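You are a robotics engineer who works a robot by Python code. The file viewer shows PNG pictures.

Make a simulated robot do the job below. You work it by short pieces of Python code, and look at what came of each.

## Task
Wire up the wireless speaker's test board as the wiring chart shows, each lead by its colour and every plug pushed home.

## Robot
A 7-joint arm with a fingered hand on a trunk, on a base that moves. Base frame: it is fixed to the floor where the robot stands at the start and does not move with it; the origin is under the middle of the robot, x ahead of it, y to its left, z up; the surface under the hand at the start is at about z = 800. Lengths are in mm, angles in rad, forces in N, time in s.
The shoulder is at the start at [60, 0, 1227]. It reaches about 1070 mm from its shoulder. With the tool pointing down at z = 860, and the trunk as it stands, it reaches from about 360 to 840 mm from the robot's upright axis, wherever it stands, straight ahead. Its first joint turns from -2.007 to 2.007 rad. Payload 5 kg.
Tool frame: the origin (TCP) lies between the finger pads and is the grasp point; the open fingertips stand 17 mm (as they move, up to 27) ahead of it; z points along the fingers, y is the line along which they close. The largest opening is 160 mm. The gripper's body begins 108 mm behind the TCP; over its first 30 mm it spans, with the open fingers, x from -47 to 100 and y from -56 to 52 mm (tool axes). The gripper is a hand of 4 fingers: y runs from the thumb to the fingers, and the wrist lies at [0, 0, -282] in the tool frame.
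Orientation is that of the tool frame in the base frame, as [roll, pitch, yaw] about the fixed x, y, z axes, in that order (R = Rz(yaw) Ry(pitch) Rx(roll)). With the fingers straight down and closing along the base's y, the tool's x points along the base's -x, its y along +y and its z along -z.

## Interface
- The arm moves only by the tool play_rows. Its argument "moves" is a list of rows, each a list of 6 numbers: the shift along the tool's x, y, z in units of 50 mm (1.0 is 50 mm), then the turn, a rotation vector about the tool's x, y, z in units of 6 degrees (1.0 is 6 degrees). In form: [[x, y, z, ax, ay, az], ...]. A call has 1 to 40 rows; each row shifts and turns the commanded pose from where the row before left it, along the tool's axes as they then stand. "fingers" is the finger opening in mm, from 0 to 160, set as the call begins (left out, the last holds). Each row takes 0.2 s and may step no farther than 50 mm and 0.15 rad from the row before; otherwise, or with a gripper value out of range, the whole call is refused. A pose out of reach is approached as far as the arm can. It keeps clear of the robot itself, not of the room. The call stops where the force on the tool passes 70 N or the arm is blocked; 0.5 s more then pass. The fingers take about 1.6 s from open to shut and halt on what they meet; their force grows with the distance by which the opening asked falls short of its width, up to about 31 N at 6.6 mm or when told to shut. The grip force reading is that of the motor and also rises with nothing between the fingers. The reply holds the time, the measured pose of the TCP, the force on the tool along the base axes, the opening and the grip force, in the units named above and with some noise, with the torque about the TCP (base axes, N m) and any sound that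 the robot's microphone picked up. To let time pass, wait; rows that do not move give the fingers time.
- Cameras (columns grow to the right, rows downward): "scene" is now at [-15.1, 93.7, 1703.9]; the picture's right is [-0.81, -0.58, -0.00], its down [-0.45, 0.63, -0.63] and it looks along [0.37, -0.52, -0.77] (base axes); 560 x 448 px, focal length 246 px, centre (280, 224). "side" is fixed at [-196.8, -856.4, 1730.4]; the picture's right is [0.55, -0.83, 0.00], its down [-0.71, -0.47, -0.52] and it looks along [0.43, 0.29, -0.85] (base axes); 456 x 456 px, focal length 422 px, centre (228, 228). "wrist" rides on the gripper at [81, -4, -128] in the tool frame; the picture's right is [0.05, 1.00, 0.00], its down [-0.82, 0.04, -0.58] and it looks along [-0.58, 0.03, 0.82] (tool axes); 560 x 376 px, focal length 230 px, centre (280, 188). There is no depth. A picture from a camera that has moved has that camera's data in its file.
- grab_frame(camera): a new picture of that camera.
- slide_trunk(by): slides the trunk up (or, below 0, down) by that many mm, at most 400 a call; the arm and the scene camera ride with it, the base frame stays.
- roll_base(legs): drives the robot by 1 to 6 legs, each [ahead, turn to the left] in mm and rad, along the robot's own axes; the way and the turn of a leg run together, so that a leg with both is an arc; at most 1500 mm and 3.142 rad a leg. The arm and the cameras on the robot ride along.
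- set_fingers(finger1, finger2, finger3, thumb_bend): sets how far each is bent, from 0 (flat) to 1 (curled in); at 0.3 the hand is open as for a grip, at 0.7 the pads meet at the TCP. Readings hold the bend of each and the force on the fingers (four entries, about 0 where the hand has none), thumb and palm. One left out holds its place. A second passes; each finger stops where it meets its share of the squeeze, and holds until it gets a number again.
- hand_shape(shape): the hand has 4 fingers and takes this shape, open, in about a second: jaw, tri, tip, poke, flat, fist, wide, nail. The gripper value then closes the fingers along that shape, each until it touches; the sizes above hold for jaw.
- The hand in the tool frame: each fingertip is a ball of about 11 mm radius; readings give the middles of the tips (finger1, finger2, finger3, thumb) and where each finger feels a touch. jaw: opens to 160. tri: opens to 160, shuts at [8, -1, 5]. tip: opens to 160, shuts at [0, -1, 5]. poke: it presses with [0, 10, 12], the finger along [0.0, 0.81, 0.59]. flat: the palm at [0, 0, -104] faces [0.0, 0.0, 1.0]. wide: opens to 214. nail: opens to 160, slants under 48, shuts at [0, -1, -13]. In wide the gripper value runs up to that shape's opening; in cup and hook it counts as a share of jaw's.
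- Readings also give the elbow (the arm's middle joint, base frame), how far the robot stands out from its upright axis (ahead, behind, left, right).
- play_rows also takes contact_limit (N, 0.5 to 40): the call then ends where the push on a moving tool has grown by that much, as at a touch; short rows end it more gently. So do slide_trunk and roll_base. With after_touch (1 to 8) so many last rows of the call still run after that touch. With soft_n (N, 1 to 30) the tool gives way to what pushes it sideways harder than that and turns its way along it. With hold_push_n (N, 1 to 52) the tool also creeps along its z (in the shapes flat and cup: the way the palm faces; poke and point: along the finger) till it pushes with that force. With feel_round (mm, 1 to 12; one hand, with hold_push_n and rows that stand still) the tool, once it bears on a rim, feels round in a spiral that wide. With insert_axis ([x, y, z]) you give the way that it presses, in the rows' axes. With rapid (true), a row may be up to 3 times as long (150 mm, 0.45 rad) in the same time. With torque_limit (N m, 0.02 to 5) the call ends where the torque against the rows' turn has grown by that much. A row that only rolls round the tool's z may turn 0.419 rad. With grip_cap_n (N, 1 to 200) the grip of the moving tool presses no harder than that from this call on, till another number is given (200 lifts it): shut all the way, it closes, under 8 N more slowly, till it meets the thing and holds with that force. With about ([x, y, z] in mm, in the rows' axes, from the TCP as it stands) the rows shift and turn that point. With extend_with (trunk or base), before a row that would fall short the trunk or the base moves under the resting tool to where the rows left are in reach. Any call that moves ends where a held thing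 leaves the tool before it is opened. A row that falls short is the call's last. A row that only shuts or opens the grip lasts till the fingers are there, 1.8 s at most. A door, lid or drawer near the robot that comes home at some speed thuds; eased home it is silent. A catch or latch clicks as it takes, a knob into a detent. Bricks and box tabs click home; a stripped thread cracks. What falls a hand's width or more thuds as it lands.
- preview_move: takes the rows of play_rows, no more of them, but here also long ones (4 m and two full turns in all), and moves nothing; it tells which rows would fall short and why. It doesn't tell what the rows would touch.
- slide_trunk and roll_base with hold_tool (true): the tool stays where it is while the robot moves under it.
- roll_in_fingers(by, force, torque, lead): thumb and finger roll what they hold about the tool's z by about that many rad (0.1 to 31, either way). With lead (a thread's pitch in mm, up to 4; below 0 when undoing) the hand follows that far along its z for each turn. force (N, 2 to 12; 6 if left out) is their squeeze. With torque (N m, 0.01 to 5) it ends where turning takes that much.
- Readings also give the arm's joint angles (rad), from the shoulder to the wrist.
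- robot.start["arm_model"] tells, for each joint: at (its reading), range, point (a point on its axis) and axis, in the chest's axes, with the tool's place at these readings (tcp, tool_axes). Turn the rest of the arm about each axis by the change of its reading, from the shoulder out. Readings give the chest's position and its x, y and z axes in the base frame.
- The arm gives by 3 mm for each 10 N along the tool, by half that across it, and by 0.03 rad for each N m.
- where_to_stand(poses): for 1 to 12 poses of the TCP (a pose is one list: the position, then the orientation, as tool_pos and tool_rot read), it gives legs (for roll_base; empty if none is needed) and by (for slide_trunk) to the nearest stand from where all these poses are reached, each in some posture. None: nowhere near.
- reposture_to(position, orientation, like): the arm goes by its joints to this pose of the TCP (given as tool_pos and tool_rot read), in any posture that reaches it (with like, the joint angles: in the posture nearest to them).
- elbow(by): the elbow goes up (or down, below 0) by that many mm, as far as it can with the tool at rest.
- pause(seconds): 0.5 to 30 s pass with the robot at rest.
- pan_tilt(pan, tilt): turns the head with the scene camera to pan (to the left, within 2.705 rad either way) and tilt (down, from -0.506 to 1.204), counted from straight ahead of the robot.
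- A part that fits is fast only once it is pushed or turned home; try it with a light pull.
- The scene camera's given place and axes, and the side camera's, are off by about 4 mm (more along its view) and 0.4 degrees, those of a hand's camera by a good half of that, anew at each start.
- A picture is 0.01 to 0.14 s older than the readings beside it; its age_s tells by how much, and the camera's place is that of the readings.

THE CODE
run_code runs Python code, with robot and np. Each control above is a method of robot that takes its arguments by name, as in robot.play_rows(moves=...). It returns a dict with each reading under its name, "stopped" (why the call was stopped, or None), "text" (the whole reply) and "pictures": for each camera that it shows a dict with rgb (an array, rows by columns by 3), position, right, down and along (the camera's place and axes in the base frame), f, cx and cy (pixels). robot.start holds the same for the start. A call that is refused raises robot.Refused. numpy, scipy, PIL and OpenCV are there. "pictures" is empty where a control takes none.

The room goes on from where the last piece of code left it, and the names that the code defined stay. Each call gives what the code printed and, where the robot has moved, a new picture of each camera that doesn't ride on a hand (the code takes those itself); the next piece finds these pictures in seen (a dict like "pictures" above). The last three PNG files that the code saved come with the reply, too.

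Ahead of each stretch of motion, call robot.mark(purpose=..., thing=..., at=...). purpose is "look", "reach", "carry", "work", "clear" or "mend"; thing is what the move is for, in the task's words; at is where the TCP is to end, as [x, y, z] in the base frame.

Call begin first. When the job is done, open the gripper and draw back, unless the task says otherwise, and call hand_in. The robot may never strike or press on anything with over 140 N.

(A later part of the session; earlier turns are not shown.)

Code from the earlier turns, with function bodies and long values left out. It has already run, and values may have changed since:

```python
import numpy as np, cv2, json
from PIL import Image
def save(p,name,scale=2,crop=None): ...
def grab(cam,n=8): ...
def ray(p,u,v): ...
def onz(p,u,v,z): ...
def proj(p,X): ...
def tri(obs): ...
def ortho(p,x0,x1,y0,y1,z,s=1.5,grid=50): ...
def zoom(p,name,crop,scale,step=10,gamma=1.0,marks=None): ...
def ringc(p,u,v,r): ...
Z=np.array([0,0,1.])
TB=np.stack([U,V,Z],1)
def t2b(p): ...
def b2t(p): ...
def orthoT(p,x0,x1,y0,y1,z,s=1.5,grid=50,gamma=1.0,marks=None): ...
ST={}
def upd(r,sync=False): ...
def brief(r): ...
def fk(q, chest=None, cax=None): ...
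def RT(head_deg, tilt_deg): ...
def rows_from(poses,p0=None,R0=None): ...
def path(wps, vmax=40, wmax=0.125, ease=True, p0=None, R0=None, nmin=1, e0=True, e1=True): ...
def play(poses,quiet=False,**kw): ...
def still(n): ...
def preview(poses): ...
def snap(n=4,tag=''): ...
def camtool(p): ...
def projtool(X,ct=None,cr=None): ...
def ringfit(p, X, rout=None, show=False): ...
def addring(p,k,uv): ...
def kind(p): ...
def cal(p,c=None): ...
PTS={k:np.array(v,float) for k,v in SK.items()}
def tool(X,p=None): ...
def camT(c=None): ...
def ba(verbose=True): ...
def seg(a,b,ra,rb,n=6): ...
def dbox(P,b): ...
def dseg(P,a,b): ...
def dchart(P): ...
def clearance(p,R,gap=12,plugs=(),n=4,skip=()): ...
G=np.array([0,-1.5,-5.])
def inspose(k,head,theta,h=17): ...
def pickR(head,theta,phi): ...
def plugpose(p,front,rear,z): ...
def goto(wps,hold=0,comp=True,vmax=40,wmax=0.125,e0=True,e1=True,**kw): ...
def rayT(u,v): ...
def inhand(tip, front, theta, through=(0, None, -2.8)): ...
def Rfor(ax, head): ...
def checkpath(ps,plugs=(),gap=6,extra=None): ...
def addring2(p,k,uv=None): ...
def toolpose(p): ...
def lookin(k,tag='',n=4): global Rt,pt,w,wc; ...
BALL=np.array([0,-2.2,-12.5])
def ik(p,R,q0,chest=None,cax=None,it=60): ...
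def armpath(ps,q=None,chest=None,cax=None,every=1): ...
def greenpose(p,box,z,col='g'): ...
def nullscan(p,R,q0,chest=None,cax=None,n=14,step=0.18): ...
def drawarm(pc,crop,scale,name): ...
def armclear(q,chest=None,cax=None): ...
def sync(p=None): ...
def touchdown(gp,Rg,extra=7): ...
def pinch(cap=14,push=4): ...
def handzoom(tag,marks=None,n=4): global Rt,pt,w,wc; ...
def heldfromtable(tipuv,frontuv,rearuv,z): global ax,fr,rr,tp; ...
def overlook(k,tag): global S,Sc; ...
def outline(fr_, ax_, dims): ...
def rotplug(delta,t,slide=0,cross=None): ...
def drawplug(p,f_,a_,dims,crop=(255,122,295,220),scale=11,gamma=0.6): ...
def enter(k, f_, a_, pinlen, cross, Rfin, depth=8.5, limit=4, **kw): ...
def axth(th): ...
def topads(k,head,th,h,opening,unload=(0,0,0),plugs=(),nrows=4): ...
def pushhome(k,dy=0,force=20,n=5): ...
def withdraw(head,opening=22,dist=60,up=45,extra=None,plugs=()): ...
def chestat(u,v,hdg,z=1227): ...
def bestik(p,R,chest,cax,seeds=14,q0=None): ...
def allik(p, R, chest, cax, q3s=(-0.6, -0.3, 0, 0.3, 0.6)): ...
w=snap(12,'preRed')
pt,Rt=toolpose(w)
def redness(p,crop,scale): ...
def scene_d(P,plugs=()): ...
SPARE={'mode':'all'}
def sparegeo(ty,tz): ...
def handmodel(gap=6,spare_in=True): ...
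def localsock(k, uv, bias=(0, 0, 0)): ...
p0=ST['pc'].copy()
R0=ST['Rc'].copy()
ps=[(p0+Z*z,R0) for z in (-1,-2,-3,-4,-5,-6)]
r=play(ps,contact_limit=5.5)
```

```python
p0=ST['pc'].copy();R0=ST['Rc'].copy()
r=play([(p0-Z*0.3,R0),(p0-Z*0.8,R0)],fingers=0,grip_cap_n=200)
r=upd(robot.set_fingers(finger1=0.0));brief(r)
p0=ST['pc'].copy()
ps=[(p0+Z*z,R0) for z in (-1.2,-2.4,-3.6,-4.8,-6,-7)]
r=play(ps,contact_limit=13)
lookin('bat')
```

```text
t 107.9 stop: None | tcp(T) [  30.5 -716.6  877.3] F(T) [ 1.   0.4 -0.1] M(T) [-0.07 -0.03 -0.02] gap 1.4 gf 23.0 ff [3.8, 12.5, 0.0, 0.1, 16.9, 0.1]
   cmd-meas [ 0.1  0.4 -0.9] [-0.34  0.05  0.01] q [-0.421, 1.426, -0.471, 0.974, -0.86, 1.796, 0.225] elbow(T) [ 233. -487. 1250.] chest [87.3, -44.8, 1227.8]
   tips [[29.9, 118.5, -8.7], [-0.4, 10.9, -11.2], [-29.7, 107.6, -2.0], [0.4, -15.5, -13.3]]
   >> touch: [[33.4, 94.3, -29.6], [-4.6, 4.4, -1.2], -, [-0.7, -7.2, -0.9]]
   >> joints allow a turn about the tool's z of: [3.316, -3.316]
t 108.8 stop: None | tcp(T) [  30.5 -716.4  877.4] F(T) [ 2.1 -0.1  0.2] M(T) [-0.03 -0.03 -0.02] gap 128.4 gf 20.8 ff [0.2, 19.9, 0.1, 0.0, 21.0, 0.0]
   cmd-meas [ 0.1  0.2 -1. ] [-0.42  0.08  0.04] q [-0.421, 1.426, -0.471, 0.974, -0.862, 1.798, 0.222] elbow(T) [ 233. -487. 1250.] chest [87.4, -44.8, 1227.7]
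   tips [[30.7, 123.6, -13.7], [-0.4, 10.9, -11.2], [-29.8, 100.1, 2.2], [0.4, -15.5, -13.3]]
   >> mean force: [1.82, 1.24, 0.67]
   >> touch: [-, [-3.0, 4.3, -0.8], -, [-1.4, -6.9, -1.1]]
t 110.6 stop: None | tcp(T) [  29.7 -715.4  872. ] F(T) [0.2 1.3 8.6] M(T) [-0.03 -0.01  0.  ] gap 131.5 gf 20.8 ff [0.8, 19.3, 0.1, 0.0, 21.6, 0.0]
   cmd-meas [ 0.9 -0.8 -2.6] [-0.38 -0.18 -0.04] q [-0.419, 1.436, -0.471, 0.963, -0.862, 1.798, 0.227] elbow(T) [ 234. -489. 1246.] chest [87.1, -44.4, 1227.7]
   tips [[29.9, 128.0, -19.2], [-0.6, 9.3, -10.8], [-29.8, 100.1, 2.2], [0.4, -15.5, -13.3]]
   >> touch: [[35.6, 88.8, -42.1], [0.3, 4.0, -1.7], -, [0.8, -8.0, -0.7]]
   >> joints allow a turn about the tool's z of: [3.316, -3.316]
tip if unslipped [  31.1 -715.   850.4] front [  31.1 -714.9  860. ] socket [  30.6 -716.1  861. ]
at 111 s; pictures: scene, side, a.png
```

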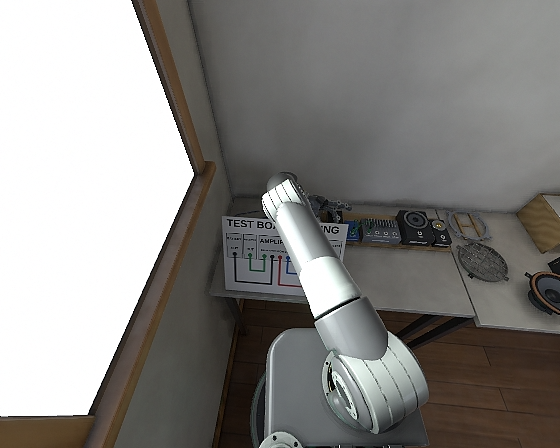

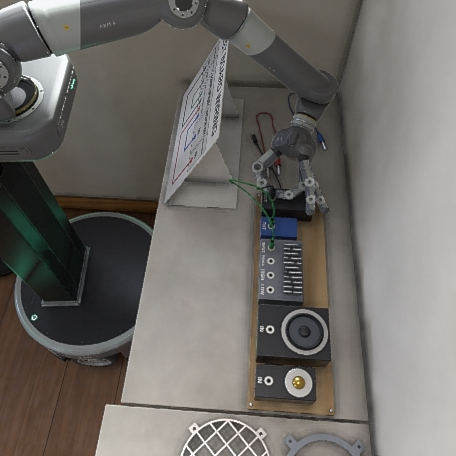

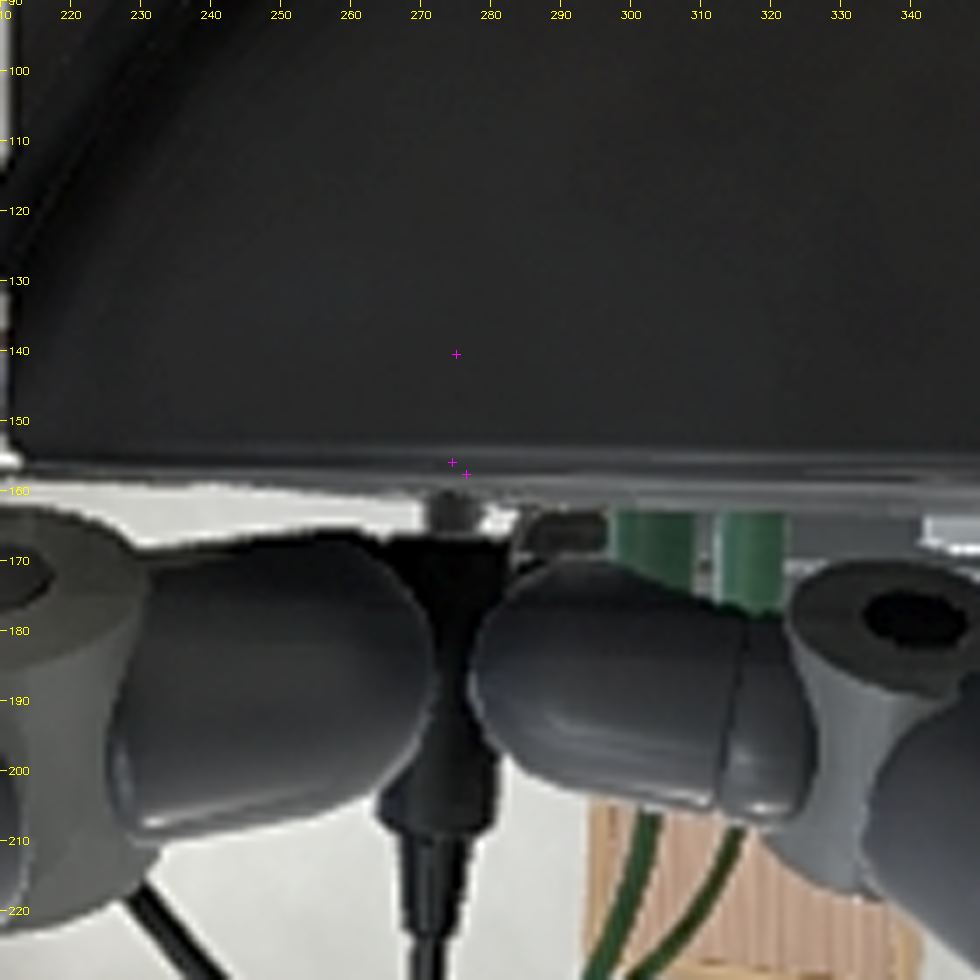

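```python
axisW=pt+Rt@np.array([0.2,-2.0,-1.2]);print('plug axis',b2t(axisW).round(1))
SPARE['mode']='full';q0=r['joint angles']
for th in (50,54,58):
    for head in (308,311,314):
        R=Rfor(axth(th),head);p=t2b([31.5,-715,861.6+21])-R@BALL;q,e=ik(p,R,q0)
        print('pad',th,head,clearance(p,R,6,['rec','inp'],3,skip=[('tips','m_bat')]),armclear(q)[0][0],q[4:].round(2))
```

```text
plug axis [  30.6 -715.5  874. ]
pad 50 308 [(-3.0, 'spare', 'm_rec'), (7.0, 'spare', 'm_bat'), (14.0, 'hubs', 'm_bat')] (9, 'wallB') [-0.56  1.81  0.4 ]
pad 50 311 [(-0.0, 'spare', 'm_rec'), (4.0, 'spare', 'm_bat'), (14.0, 'hubs', 'm_bat')] (15, 'wallB') [-0.57  1.77  0.4 ]
pad 50 314 [(2.0, 'spare', 'm_bat'), (2.0, 'spare', 'm_rec'), (13.0, 'hubs', 'm_bat')] (21, 'wallB') [-0.58  1.72  0.4 ]
pad 54 308 [(-1.0, 'spare', 'm_rec'), (9.0, 'spare', 'm_bat'), (14.0, 'hubs', 'm_bat')] (21, 'wallB') [-0.51  1.68  0.46]
pad 54 311 [(2.0, 'spare', 'm_rec'), (6.0, 'spare', 'm_bat'), (14.0, 'hubs', 'm_bat')] (26, 'wallB') [-0.52  1.64  0.46]
pad 54 314 [(3.0, 'spare', 'm_bat'), (4.0, 'spare', 'm_rec'), (14.0, 'hubs', 'm_bat')] (32, 'wallB') [-0.54  1.6   0.45]
pad 58 308 [(1.0, 'spare', 'm_rec'), (10.0, 'spare', 'm_bat'), (15.0, 'hubs', 'm_bat')] (33, 'wallB') [-0.46  1.56  0.51]
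pad 58 311 [(4.0, 'spare', 'm_rec'), (7.0, 'spare', 'm_bat'), (15.0, 'hubs', 'm_bat')] (38, 'wallB') [-0.48  1.52  0.5 ]
pad 58 314 [(3.0, 'spare', 'm_bat'), (6.0, 'spare', 'm_rec'), (15.0, 'hubs', 'm_bat')] (43, 'wallB') [-0.49  1.49  0.49]
at 111 s; pictures: none, as the robot has not moved
```

```python
PTS['bat']=np.array([31.2,-715.3,861.5])
def topads(k,head,th,h,opening,unload=(0,0,0),plugs=(),nrows=4,lead=2,wmax=0.1):
    R1=Rfor(axth(th),head);tgt=t2b(PTS[k]+[0,0,h])
    pc0,Rc0=ST['pc'].copy(),ST['Rc'].copy()
    p0,R0=toolpose(robot.grab_frame(camera='wrist')['pictures']['wrist'])
    p0=p0+t2b(unload)
    bp=path([(tgt,R1)],p0=p0+R0@BALL,R0=R0,vmax=6,wmax=wmax,nmin=nrows)
    ps=[(p0,R0)]*lead+[(b_-R_@BALL,R_) for b_,R_ in bp]
    SPARE['mode']='out';checkpath(ps,plugs,opening)
    return play(ps,fingers=opening)
r=topads('bat',312,55,4.5+22,19,unload=(0.5,0,0.5),plugs=['rec','inp'])
lookin('bat');print('ball',b2t(pt+Rt@BALL).round(1));save(w,'w.png',2)
```

```text
clear: [(3.0, 'spare', 'm_bat'), (3.0, 'spare', 'm_bat'), (5.0, 'spare', 'm_bat'), (6.0, 'spare', 'm_bat'), (7.0, 'spare', 'm_bat'), (7.0, 'spare', 'm_bat'), (9.0, 'spare', 'm_bat'), (13.0, 'spare', 'm_bat'), (15.0, 'tips', 'm_bat'), (16.0, 'tips', 'm_bat'), (16.0, 'tips', 'm_bat')]
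t 113.3 stop: None | tcp(T) [  22.6 -712.1  878. ] F(T) [-0.1 -0.5  0.2] M(T) [-0.02 -0.04  0.02] gap 18.6 gf 0.0 ff [0.0, 0.0, 0.0, 0.0, 0.0, 0.0]
   cmd-meas [ 2.1  0.6 -0.2] [-0.14 -0.03  0.23] q [-0.199, 1.218, -0.353, 1.1, -0.51, 1.618, 0.447] elbow(T) [ 152. -505. 1330.] chest [87.1, -44.9, 1227.7]
   tips [[30.1, 125.5, -15.0], [0.7, 19.9, -11.3], [-29.5, 124.8, -15.0], [-0.9, -23.5, -14.6]]
   >> joints allow a turn about the tool's z of: [3.491, -3.665]
tip if unslipped [  31.8 -719.1  857.8] front [  29.1 -716.2  866.5] socket [  31.2 -715.3  861.5]
ball [  28.9 -716.8  888.5]
at 113 s; pictures: scene, side, a.png, w.png
```

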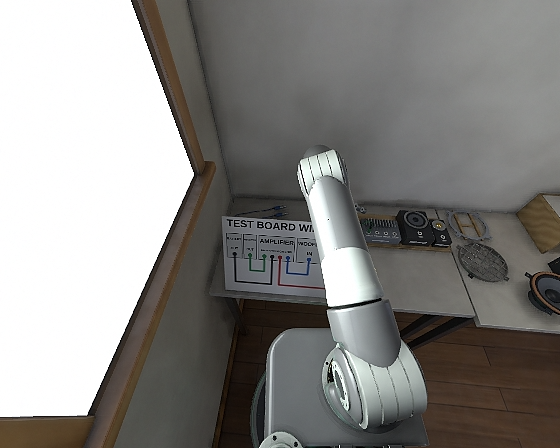

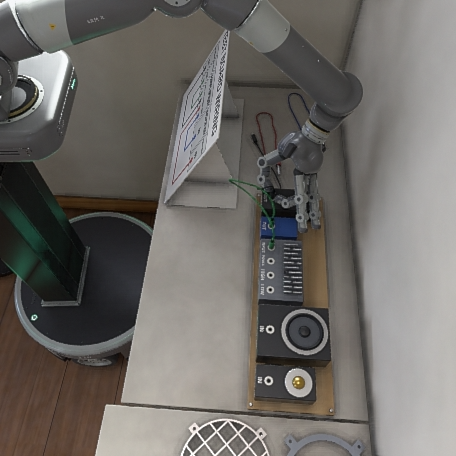

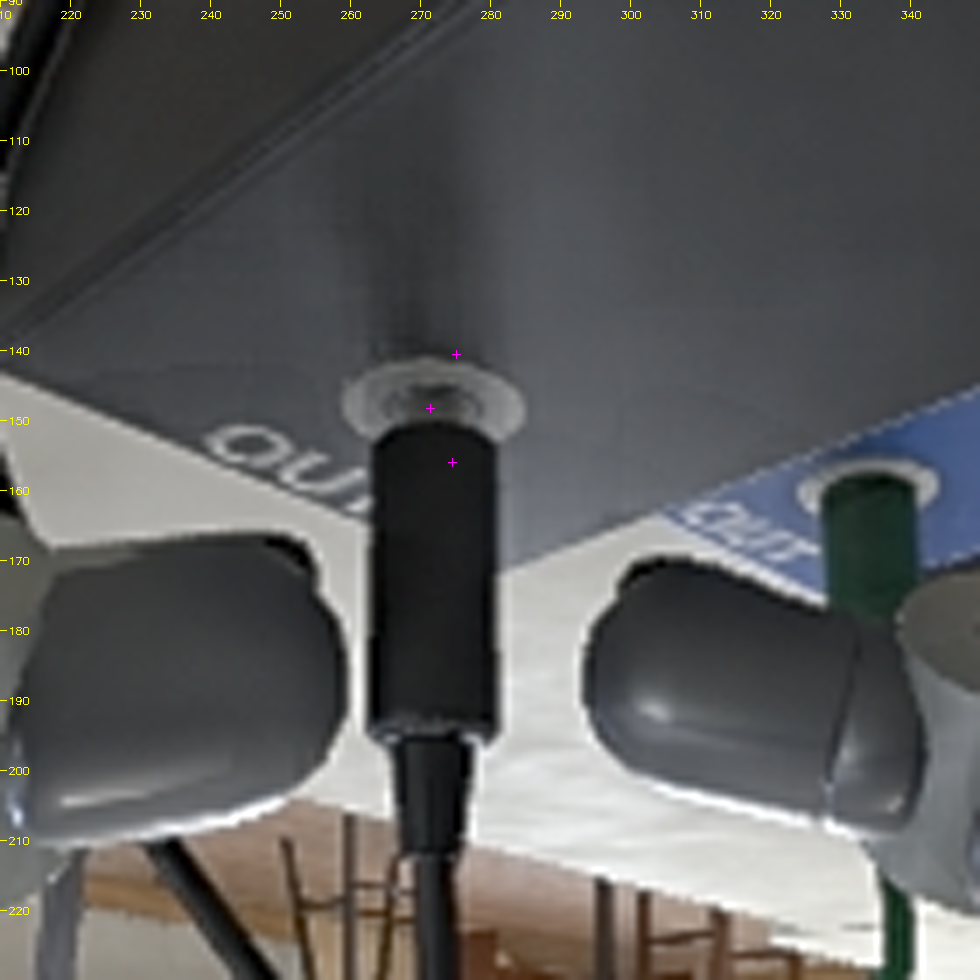

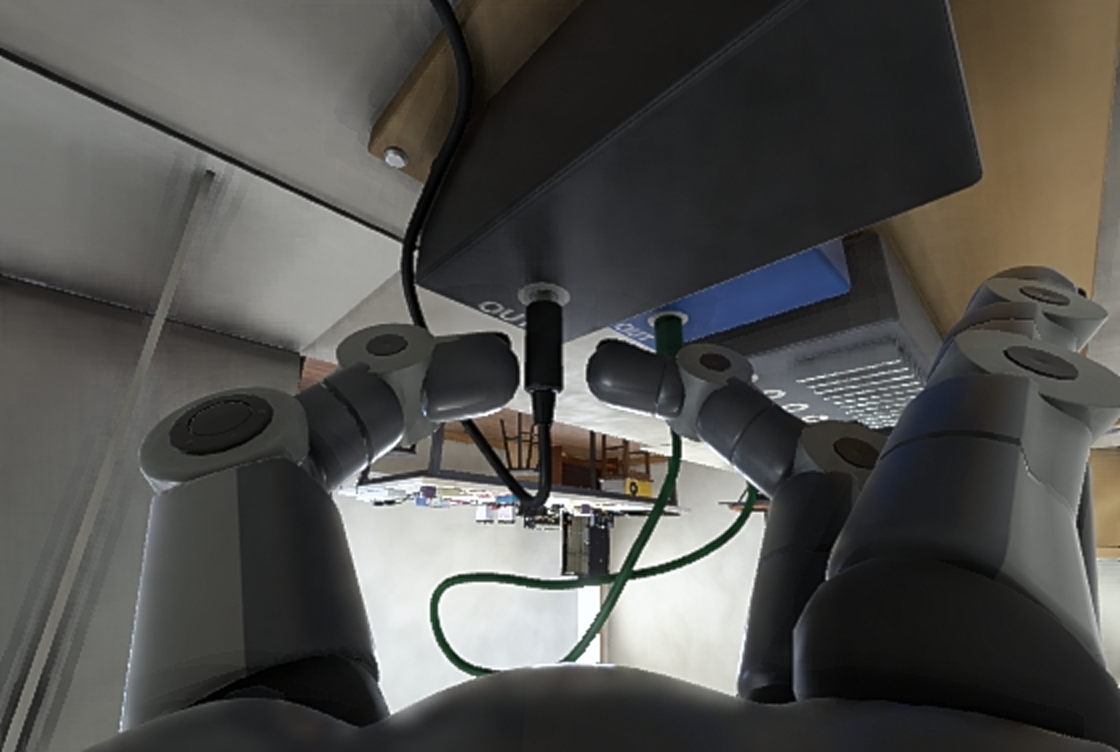

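```python
def pushhome(k,shift=(0,0,0),force=20,n=5):
    p0=ST['pc'].copy();R0=ST['Rc'].copy();sh=t2b(shift)
    if np.linalg.norm(sh)>2: r=play([(p0+sh*0.6,R0),(p0+sh,R0)],quiet=True);r=play(still(1),fingers=0,grip_cap_n=200)
    else: r=play([(p0+sh,R0)],fingers=0,grip_cap_n=200)
    dn=[float(v) for v in ST['R'].T@-Z]
    r=play(still(n),hold_push_n=force,insert_axis=dn)
    lookin(k);print('ball',b2t(pt+Rt@BALL).round(1));return r
r=pushhome('bat',(2.0,1.6,-1.5))
```

```text
t 116.0 stop: None | tcp(T) [  24.3 -709.7  875.2] F(T) [-2.3 -0.8 -0.3] M(T) [-0.05  0.1  -0.01] gap 6.0 gf 31.5 ff [0.1, 26.3, 0.0, 0.0, 24.0, 0.0]
   cmd-meas [ 2.5 -0.1  1.1] [-0.19 -0.14  0.31] q [-0.204, 1.218, -0.353, 1.108, -0.506, 1.611, 0.457] elbow(T) [ 156. -504. 1325.] chest [87.1, -45.3, 1227.7]
   tips [[29.9, 96.4, 3.9], [0.4, 13.0, -12.8], [-29.8, 103.5, 1.3], [0.2, -15.3, -14.9]]
   >> mean force: [-0.04, -0.83, 0.05]
   >> touch: [-, [1.8, 5.4, -11.3], -, [-0.7, -5.6, -12.9]]
   >> joints allow a turn about the tool's z of: [3.491, -3.665]
t 117.3 stop: None | tcp(T) [  26.2 -708.9  870.1] F(T) [-0.3  3.3 20.3] M(T) [-0.12 -0.12 -0.01] gap 7.2 gf 30.7 ff [0.1, 30.7, 0.0, 0.0, 32.0, 0.0]
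   cmd-meas [0. 0. 0.] [ 0.25 -0.12  0.17] q [-0.202, 1.229, -0.349, 1.101, -0.501, 1.599, 0.466] elbow(T) [ 154. -505. 1324.] chest [85.6, -44.0, 1229.2]
   tips [[29.9, 94.8, 5.0], [0.4, 13.0, -12.8], [-30.2, 96.8, 4.3], [0.2, -15.3, -14.9]]
   >> mean force: [-2.1, -0.01, 12.42]
   >> touch: [-, [2.8, 4.8, -10.1], -, [1.8, -6.2, -10.4]]
   >> joints allow a turn about the tool's z of: [3.491, -3.665]
   >> heard: snap
tip if unslipped [  35.1 -716.6  850. ] front [  32.5 -713.6  858.7] socket [  31.2 -715.3  861.5]
ball [  32.2 -714.1  880.7]
at 117 s; pictures: scene, side, a.png
```

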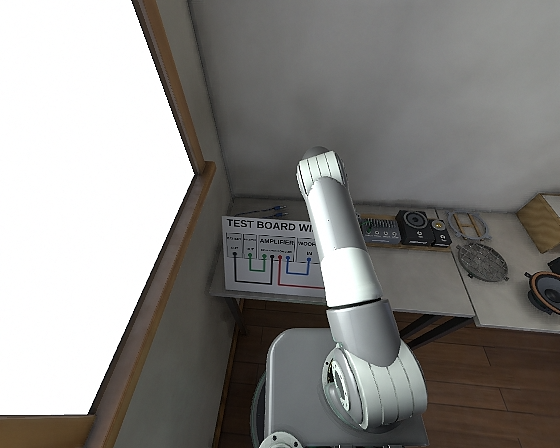

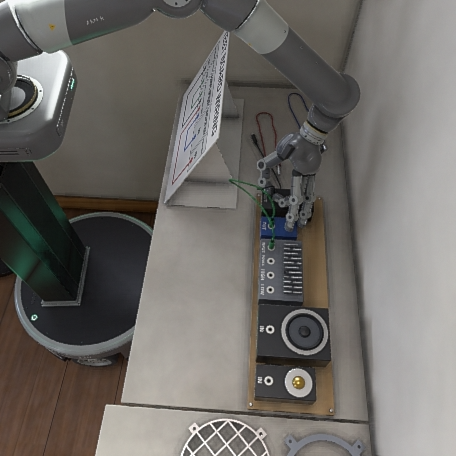

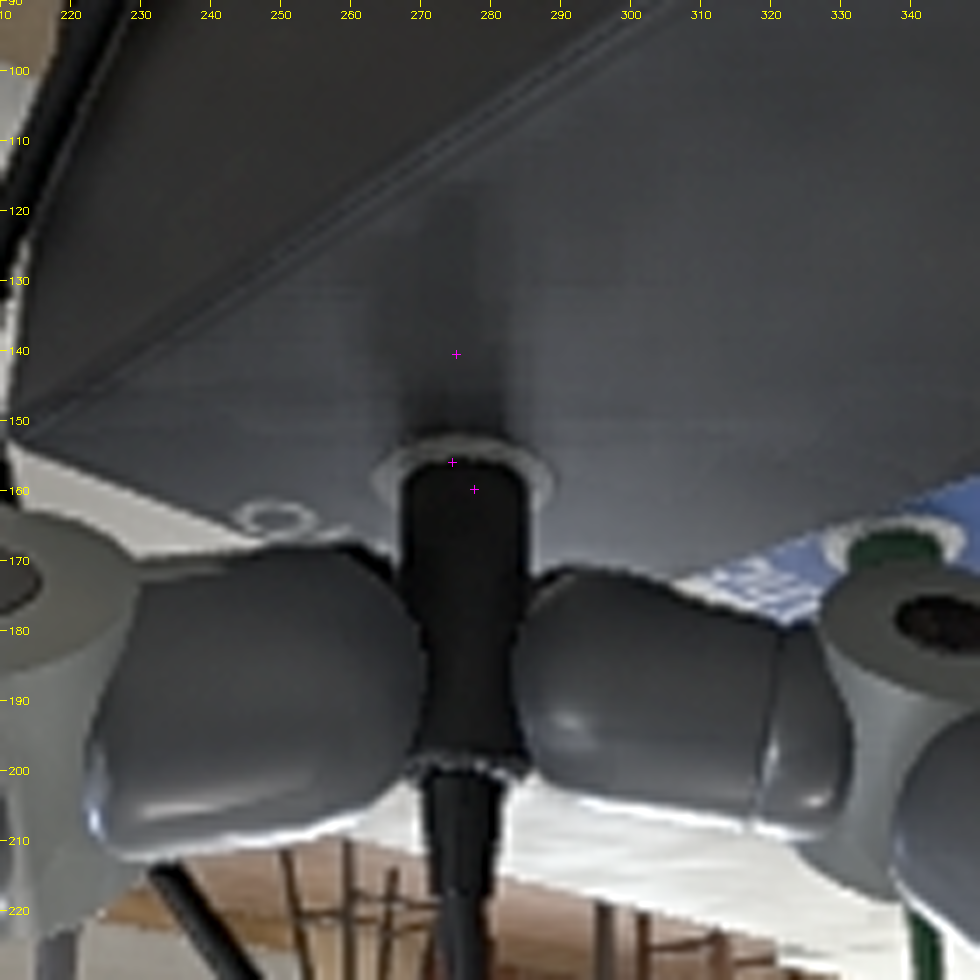

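```python
S=grab('side',10);Sc=cal(S);C=grab('scene',10);Cc=cal(C)
save(S,'s.png',2)
Image.fromarray(orthoT(Sc,-50,530,-930,-560,806,s=2.2,gamma=0.75)).save('o.png')
save(C,'c.png',2)
```

```text
at 117 s; pictures: s.png, o.png, c.png
```

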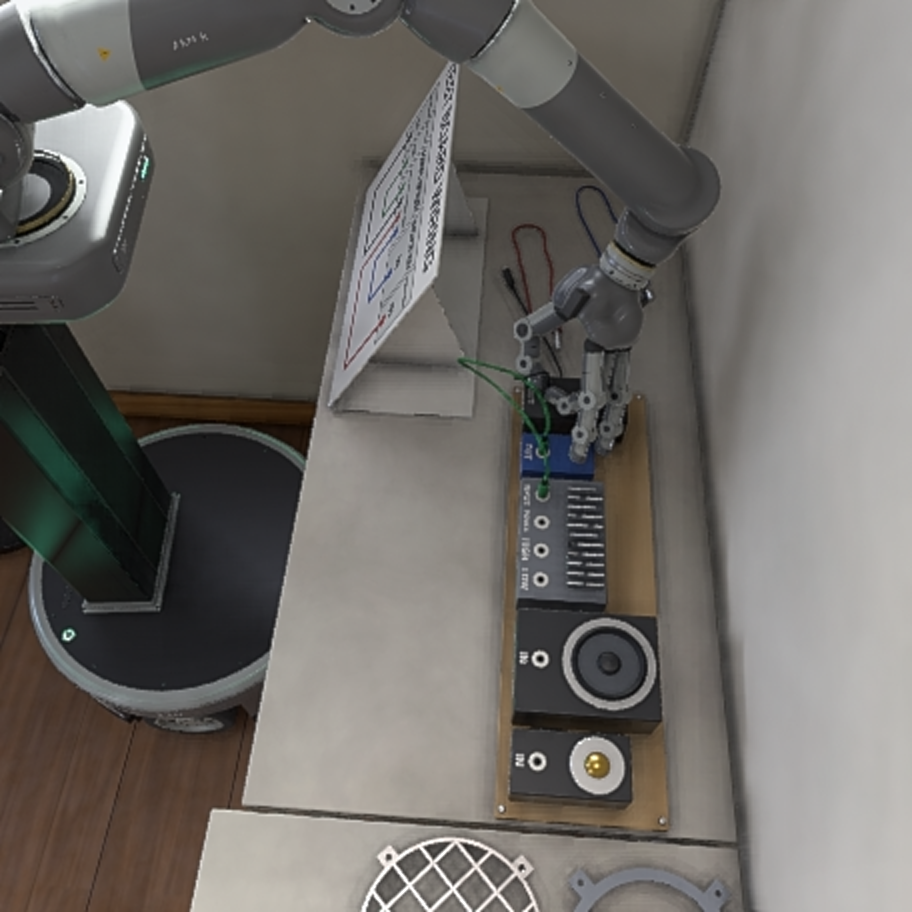

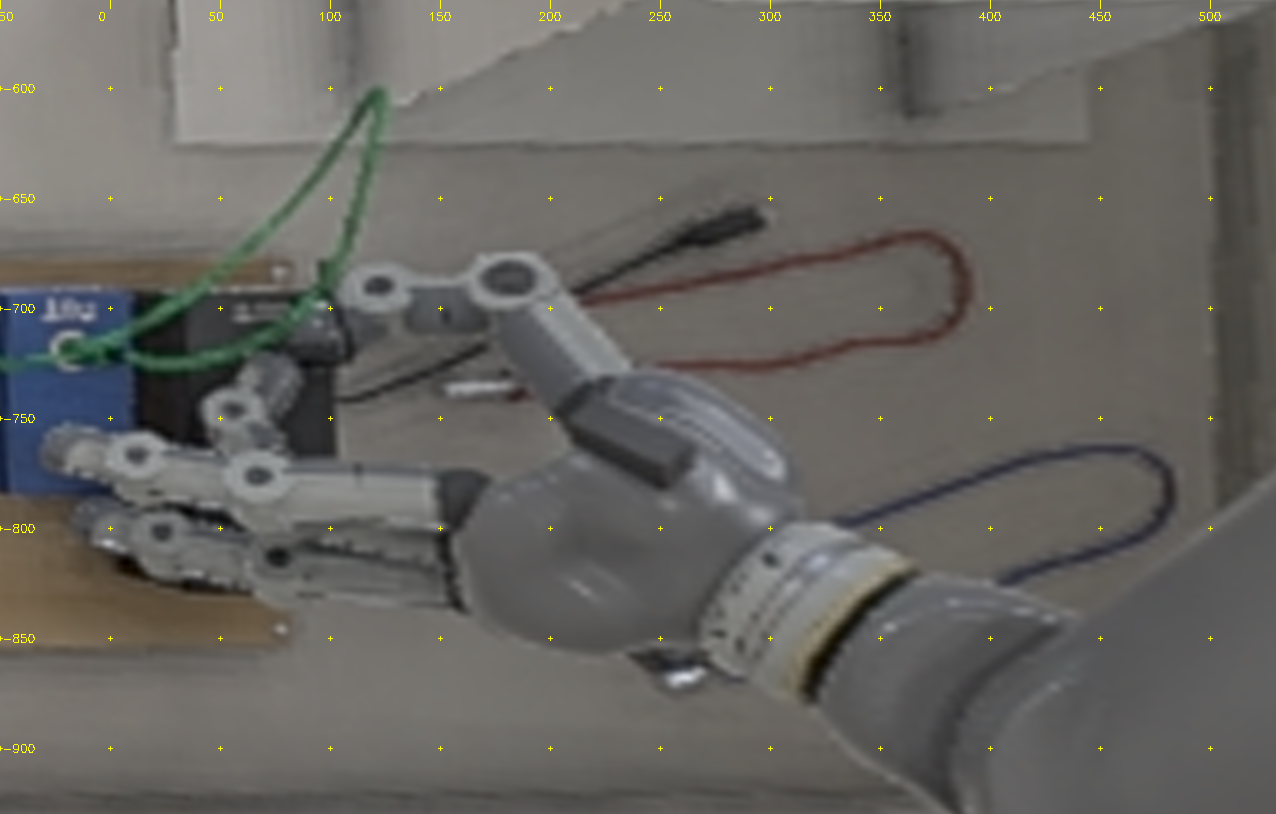

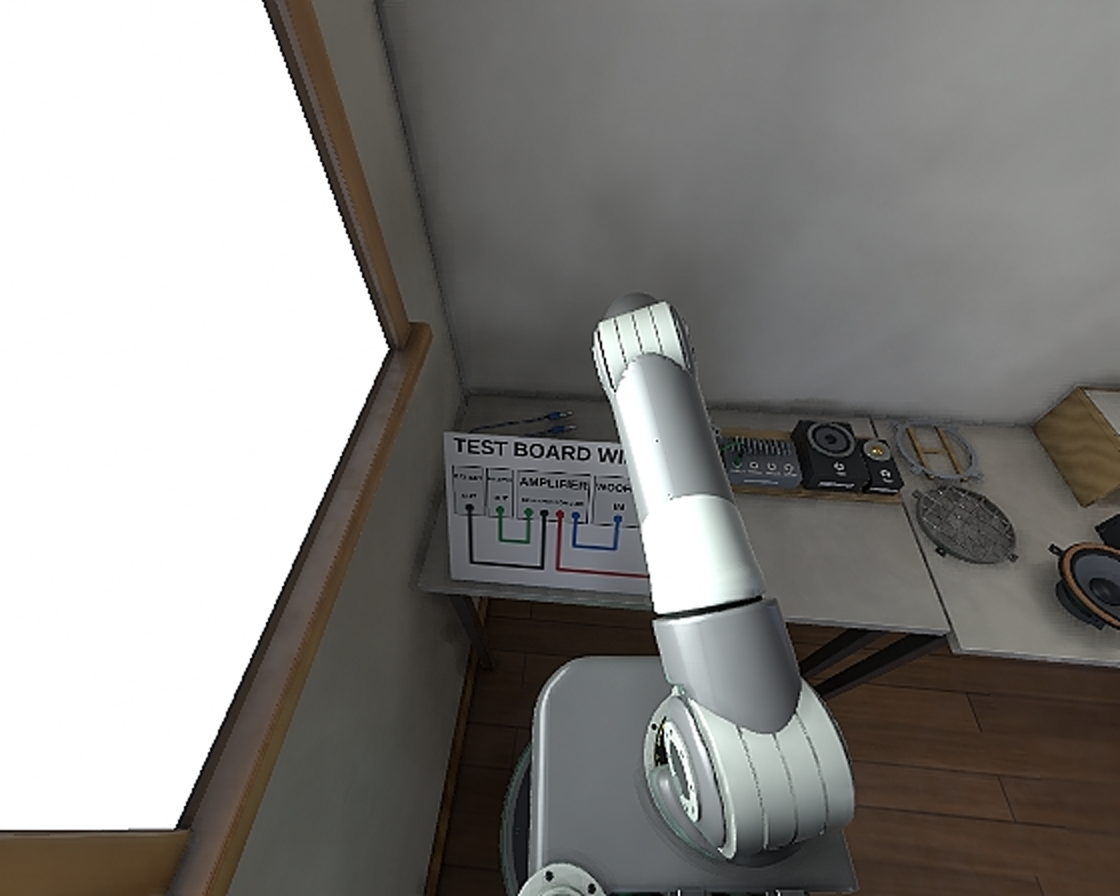

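```python
S=grab('side',20);Sc=cal(S)
Image.fromarray(orthoT(Sc,130,410,-770,-610,805,s=4.5,gamma=0.7,grid=20)).save('o.png')
zoom(S,'s.png',(235,100,330,250),7,gamma=0.6)
w=snap(6,'held');wc=cal(w);save(w,'w.png',2)
```

```text
at 117 s; pictures: o.png, s.png, w.png
```

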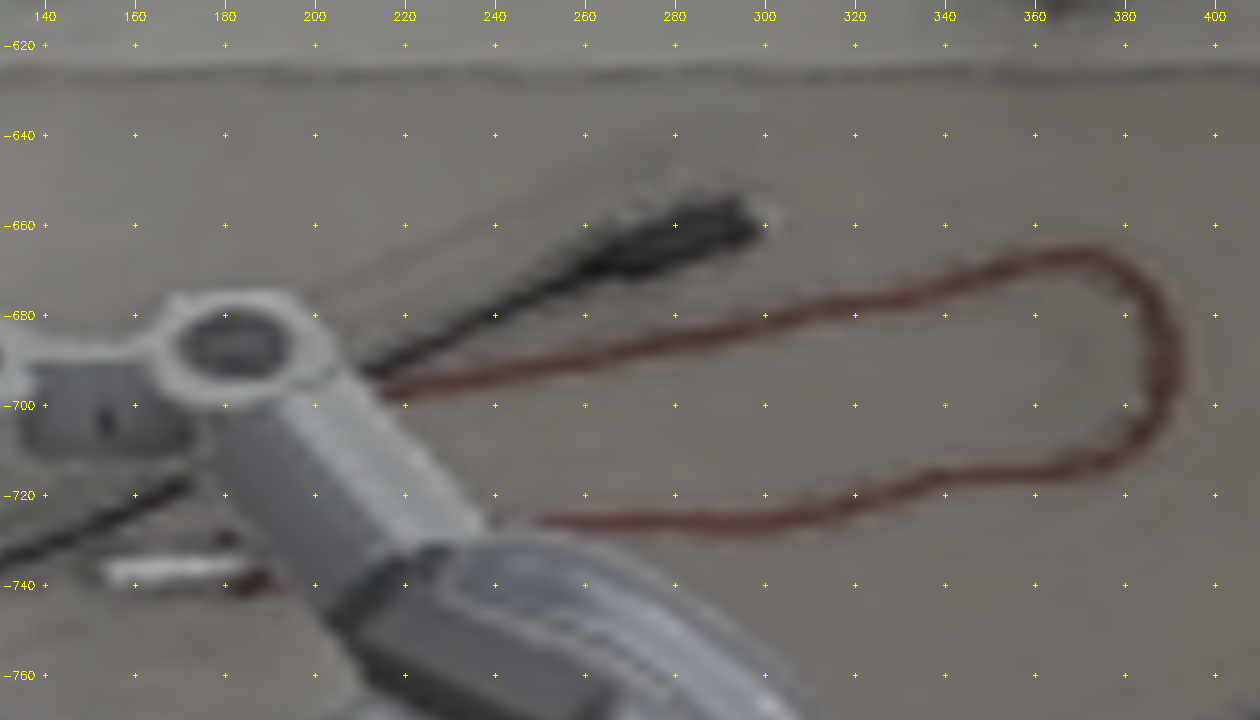

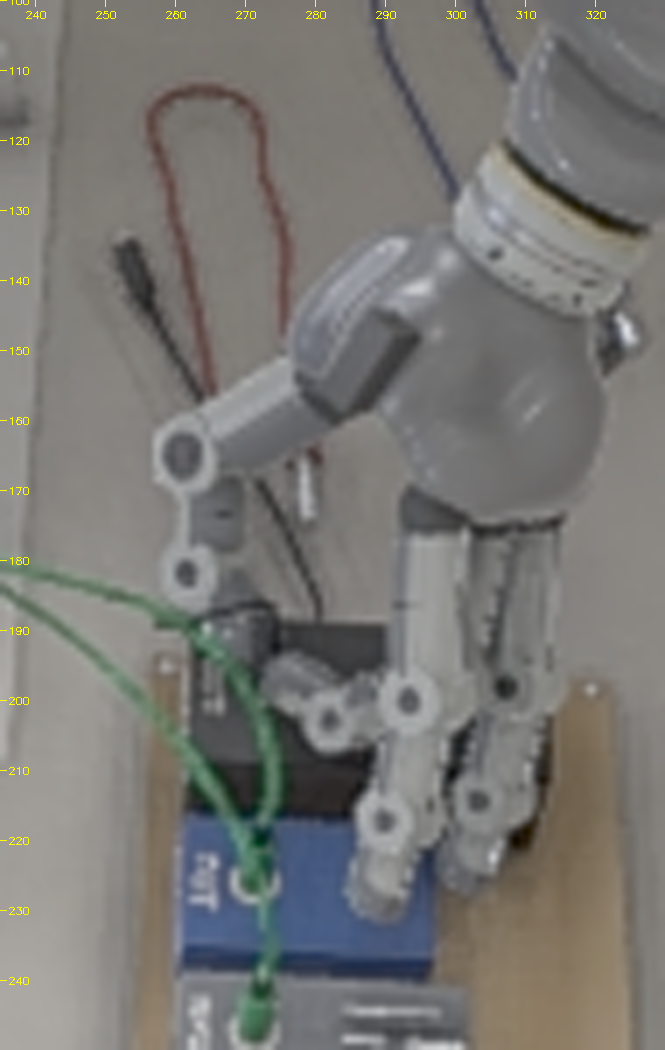

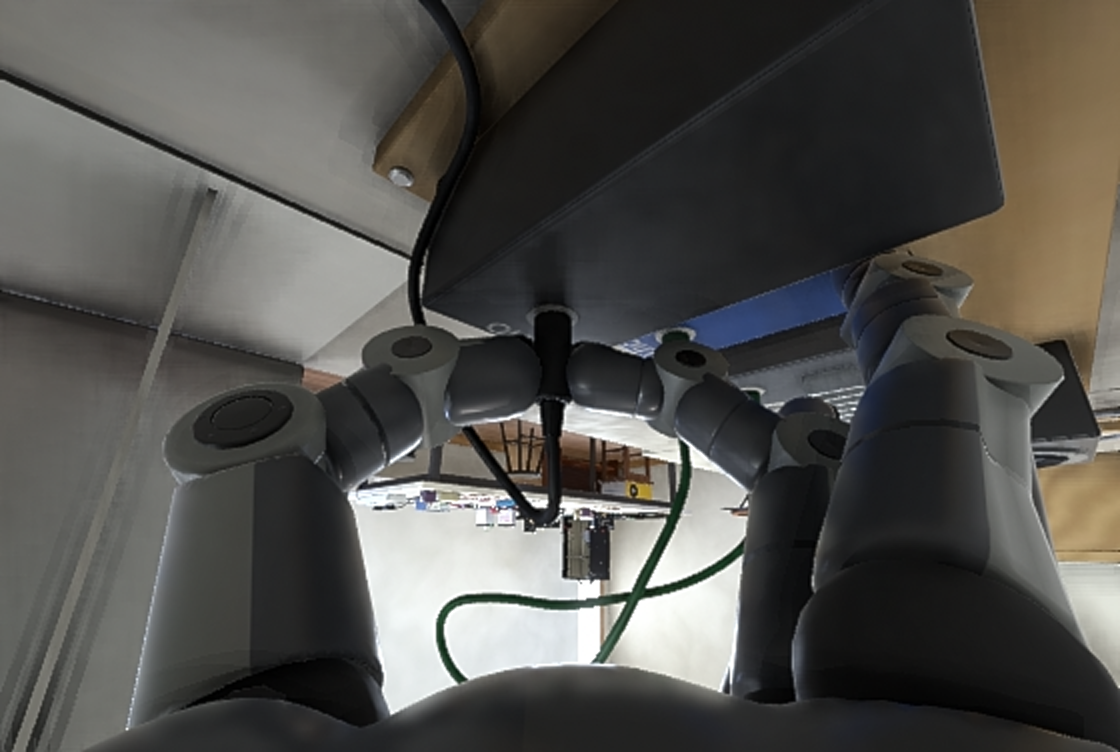

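```python
sync();p0=ST['pc'].copy();R0=ST['Rc'].copy();print(b2t(p0),(TB.T@R0).round(2))
back=t2b([np.cos(np.radians(312)),np.sin(np.radians(312)),0])
gpb=t2b([281,-663.5,804.5])
for hd in (20,27,35):
    for ph in (0,6,10):
        Rg=pickR(hd,30,ph);SPARE['mode']='all'
        print(hd,ph,clearance(gpb-Rg@G,Rg,21,['bat','rec','inp'],5), 'spare tips',b2t(gpb-Rg@G+np.array([[30,124,-14],[-30,124,-14],[30,100,2],[-30,100,2]])@Rg.T).round(0).tolist())
SPARE['mode']='out'
Rg=pickR(22,30,6)
ps=[(p0+Z*0.5,R0),(p0+Z*1.0,R0),(p0+Z*3+back*2,R0)]
ps+=path([(p0+Z*16+back*22,RT(316,-28)),(t2b([95,-750,925]),RT(340,-8)),(t2b([190,-725,915]),RT(365,12)),(gpb-Rg@G+Z*45,Rg)],p0=ps[-1][0],R0=R0)
checkpath(ps,['rec','inp'],22);armpath(ps);preview(ps);print(len(ps))
```

```text
[  25.80515776 -710.22278066  870.49797173] [[ 0.54 -0.75 -0.38]
 [-0.61 -0.67  0.43]
 [-0.57  0.   -0.82]]
20 0 [(-25.0, 'spare', 'table'), (0.0, 'tips', 'table'), (4.0, 'hubs', 'table'), (6.0, 'f2', 'table'), (8.0, 'thumb', 'table')] spare tips [[344.0, -774.0, 827.0], [295.0, -792.0, 797.0], [343.0, -749.0, 813.0], [295.0, -767.0, 783.0]]
20 6 [(-13.0, 'spare', 'table'), (-2.0, 'tips', 'table'), (-0.0, 'hubs', 'table'), (3.0, 'thumb', 'table'), (11.0, 'f2', 'table')] spare tips [[343.0, -771.0, 840.0], [295.0, -792.0, 810.0], [343.0, -747.0, 824.0], [295.0, -768.0, 794.0]]
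20 10 [(-6.0, 'spare', 'table'), (-3.0, 'hubs', 'table'), (-3.0, 'tips', 'table'), (0.0, 'thumb', 'table'), (14.0, 'f2', 'table')] spare tips [[342.0, -769.0, 849.0], [295.0, -791.0, 819.0], [342.0, -746.0, 831.0], [295.0, -769.0, 801.0]]
27 0 [(-25.0, 'spare', 'table'), (0.0, 'tips', 'table'), (4.0, 'hubs', 'table'), (6.0, 'f2', 'table'), (8.0, 'thumb', 'table')] spare tips [[357.0, -766.0, 827.0], [311.0, -789.0, 797.0], [353.0, -741.0, 813.0], [307.0, -764.0, 783.0]]
27 6 [(-13.0, 'spare', 'table'), (-2.0, 'tips', 'table'), (-0.0, 'hubs', 'table'), (3.0, 'thumb', 'table'), (11.0, 'f2', 'table')] spare tips [[356.0, -763.0, 840.0], [311.0, -789.0, 810.0], [353.0, -739.0, 824.0], [308.0, -766.0, 794.0]]
27 10 [(-6.0, 'spare', 'table'), (-3.0, 'hubs', 'table'), (-3.0, 'tips', 'table'), (0.0, 'thumb', 'table'), (14.0, 'f2', 'table')] spare tips [[354.0, -760.0, 849.0], [311.0, -789.0, 819.0], [352.0, -738.0, 831.0], [308.0, -766.0, 801.0]]
35 0 [(-25.0, 'spare', 'table'), (0.0, 'tips', 'table'), (4.0, 'hubs', 'table'), (6.0, 'f2', 'table'), (8.0, 'thumb', 'table')] spare tips [[371.0, -754.0, 827.0], [328.0, -784.0, 797.0], [363.0, -730.0, 813.0], [321.0, -760.0, 783.0]]
35 6 [(-13.0, 'spare', 'table'), (-2.0, 'tips', 'table'), (-0.0, 'hubs', 'table'), (3.0, 'thumb', 'table'), (11.0, 'f2', 'table')] spare tips [[369.0, -751.0, 840.0], [328.0, -784.0, 810.0], [363.0, -729.0, 824.0], [322.0, -761.0, 794.0]]
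35 10 [(-6.0, 'spare', 'table'), (-3.0, 'hubs', 'table'), (-3.0, 'tips', 'table'), (0.0, 'thumb', 'table'), (14.0, 'f2', 'table')] spare tips [[367.0, -749.0, 849.0], [328.0, -783.0, 819.0], [362.0, -727.0, 831.0], [322.0, -761.0, 801.0]]
clear: [(10.0, 'tips', 'm_bat'), (10.0, 'tips', 'm_bat'), (12.0, 'tips', 'm_bat'), (16.0, 'tips', 'm_bat'), (25.0, 'spare', 'm_bat'), (36.0, 'tips', 'm_bat'), (48.0, 'tips', 'm_bat'), (41.0, 'spare', 'wallB'), (35.0, 'spare', 'wallB'), (34.0, 'spare', 'wallB'), (36.0, 'spare', 'wallB'), (42.0, 'spare', 'wallB'), (51.0, 'spare', 'wallB'), (58.0, 'spare', 'wallB'), (67.0, 'spare', 'wallB'), (71.0, 'body', 'chart'), (63.0, 'body', 'chart'), (52.0, 'spare', 'table'), (43.0, 'tips', 'table')]
arm: [(32, 'wallB', np.float64(0.0)), (32, 'wallB', np.float64(0.0)), (30, 'wallB', np.float64(0.0)), (34, 'wallB', np.float64(0.0)), (42, 'wallB', np.float64(0.0)), (57, 'wallB', np.float64(0.0)), (70, 'wallB', np.float64(0.0)), (82, 'wallB', np.float64(0.0)), (92, 'wallB', np.float64(0.0)), (102, 'wallB', np.float64(0.0)), (111, 'wallB', np.float64(0.0)), (119, 'wallB', np.float64(0.0)), (123, 'chart', np.float64(0.0)), (114, 'chart', np.float64(0.0)), (103, 'chart', np.float64(0.0)), (86, 'chart', np.float64(0.0)), (68, 'chart', np.float64(0.0)), (56, 'chart', np.float64(0.0)), (50, 'chart', np.float64(0.0))] 
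 q end [ 0.35  1.06  0.54  1.69 -0.05  0.64 -0.63] elbow [ -11. -488. 1388.] wrist [ 144. -694. 1088.]
every row is in reach
fingertips at the last pose, as now bent (base frame): [[662.0, -475.0, 858.0], [577.0, -452.0, 850.0], [634.0, -520.0, 829.0], [554.0, -435.0, 849.0]]
19
at 117 s; pictures: scene, side
```

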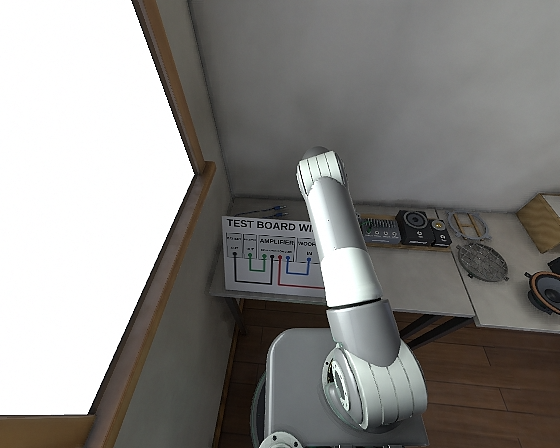

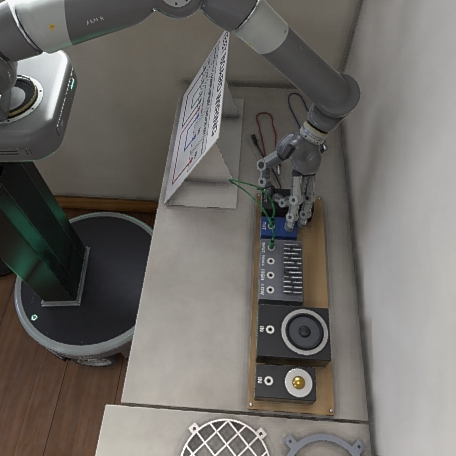

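```python
ST['pc']=p0-Z*2.0
robot.mark(purpose='clear',thing='black plug in BATTERY OUT',at=[float(v) for v in ps[7][0]])
r=play(ps[:8],fingers=22)
robot.mark(purpose='reach',thing='second black plug',at=[float(v) for v in gpb-Rg@G])
r=play(ps[8:])
handzoom('black2_pre');save(w,'w.png',2)
S=grab('side',8);Sc=cal(S);zoom(S,'s.png',(220,90,340,260),6,gamma=0.6)
```

```text
t 120.0 stop: None | tcp(T) [  73.6 -746.1  911.2] F(T) [0.2 0.6 0.1] M(T) [ 0.   -0.04  0.01] gap 22.5 gf 0.1 ff [0.0, 0.1, 0.0, 0.1, 0.0, 0.0]
   cmd-meas [0. 0. 0.] [-0.28  0.09 -0.07] q [-0.157, 0.941, -0.202, 1.408, -0.349, 1.119, 0.354] elbow(T) [ 134. -470. 1426.] chest [86.2, -44.1, 1226.7]
   tips [[30.2, 124.0, -15.0], [-1.0, 22.0, -12.4], [-29.5, 124.5, -14.3], [-0.4, -24.4, -14.1]]
   >> joints allow a turn about the tool's z of: [3.84, -3.665]
t 122.6 stop: None | tcp(T) [ 285.2 -664.6  845.8] F(T) [ 0.3  0.4 -0.5] M(T) [ 0.03  0.03 -0.02] gap 22.5 gf 0.0 ff [0.1, 0.0, 0.1, 0.1, 0.0, 0.0]
   cmd-meas [-1.1  0.2 -0.4] [-0.25  0.04 -0.17] q [0.344, 1.058, 0.534, 1.691, -0.038, 0.646, -0.641] elbow(T) [ -12. -489. 1388.] chest [86.3, -44.1, 1226.8]
   tips [[30.2, 124.0, -15.0], [-1.0, 22.0, -12.4], [-29.5, 124.5, -14.3], [-0.4, -24.4, -14.1]]
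   >> joints allow a turn about the tool's z of: [4.712, -2.967]
at 123 s; pictures: scene, side, a.png, w.png, s.png
```

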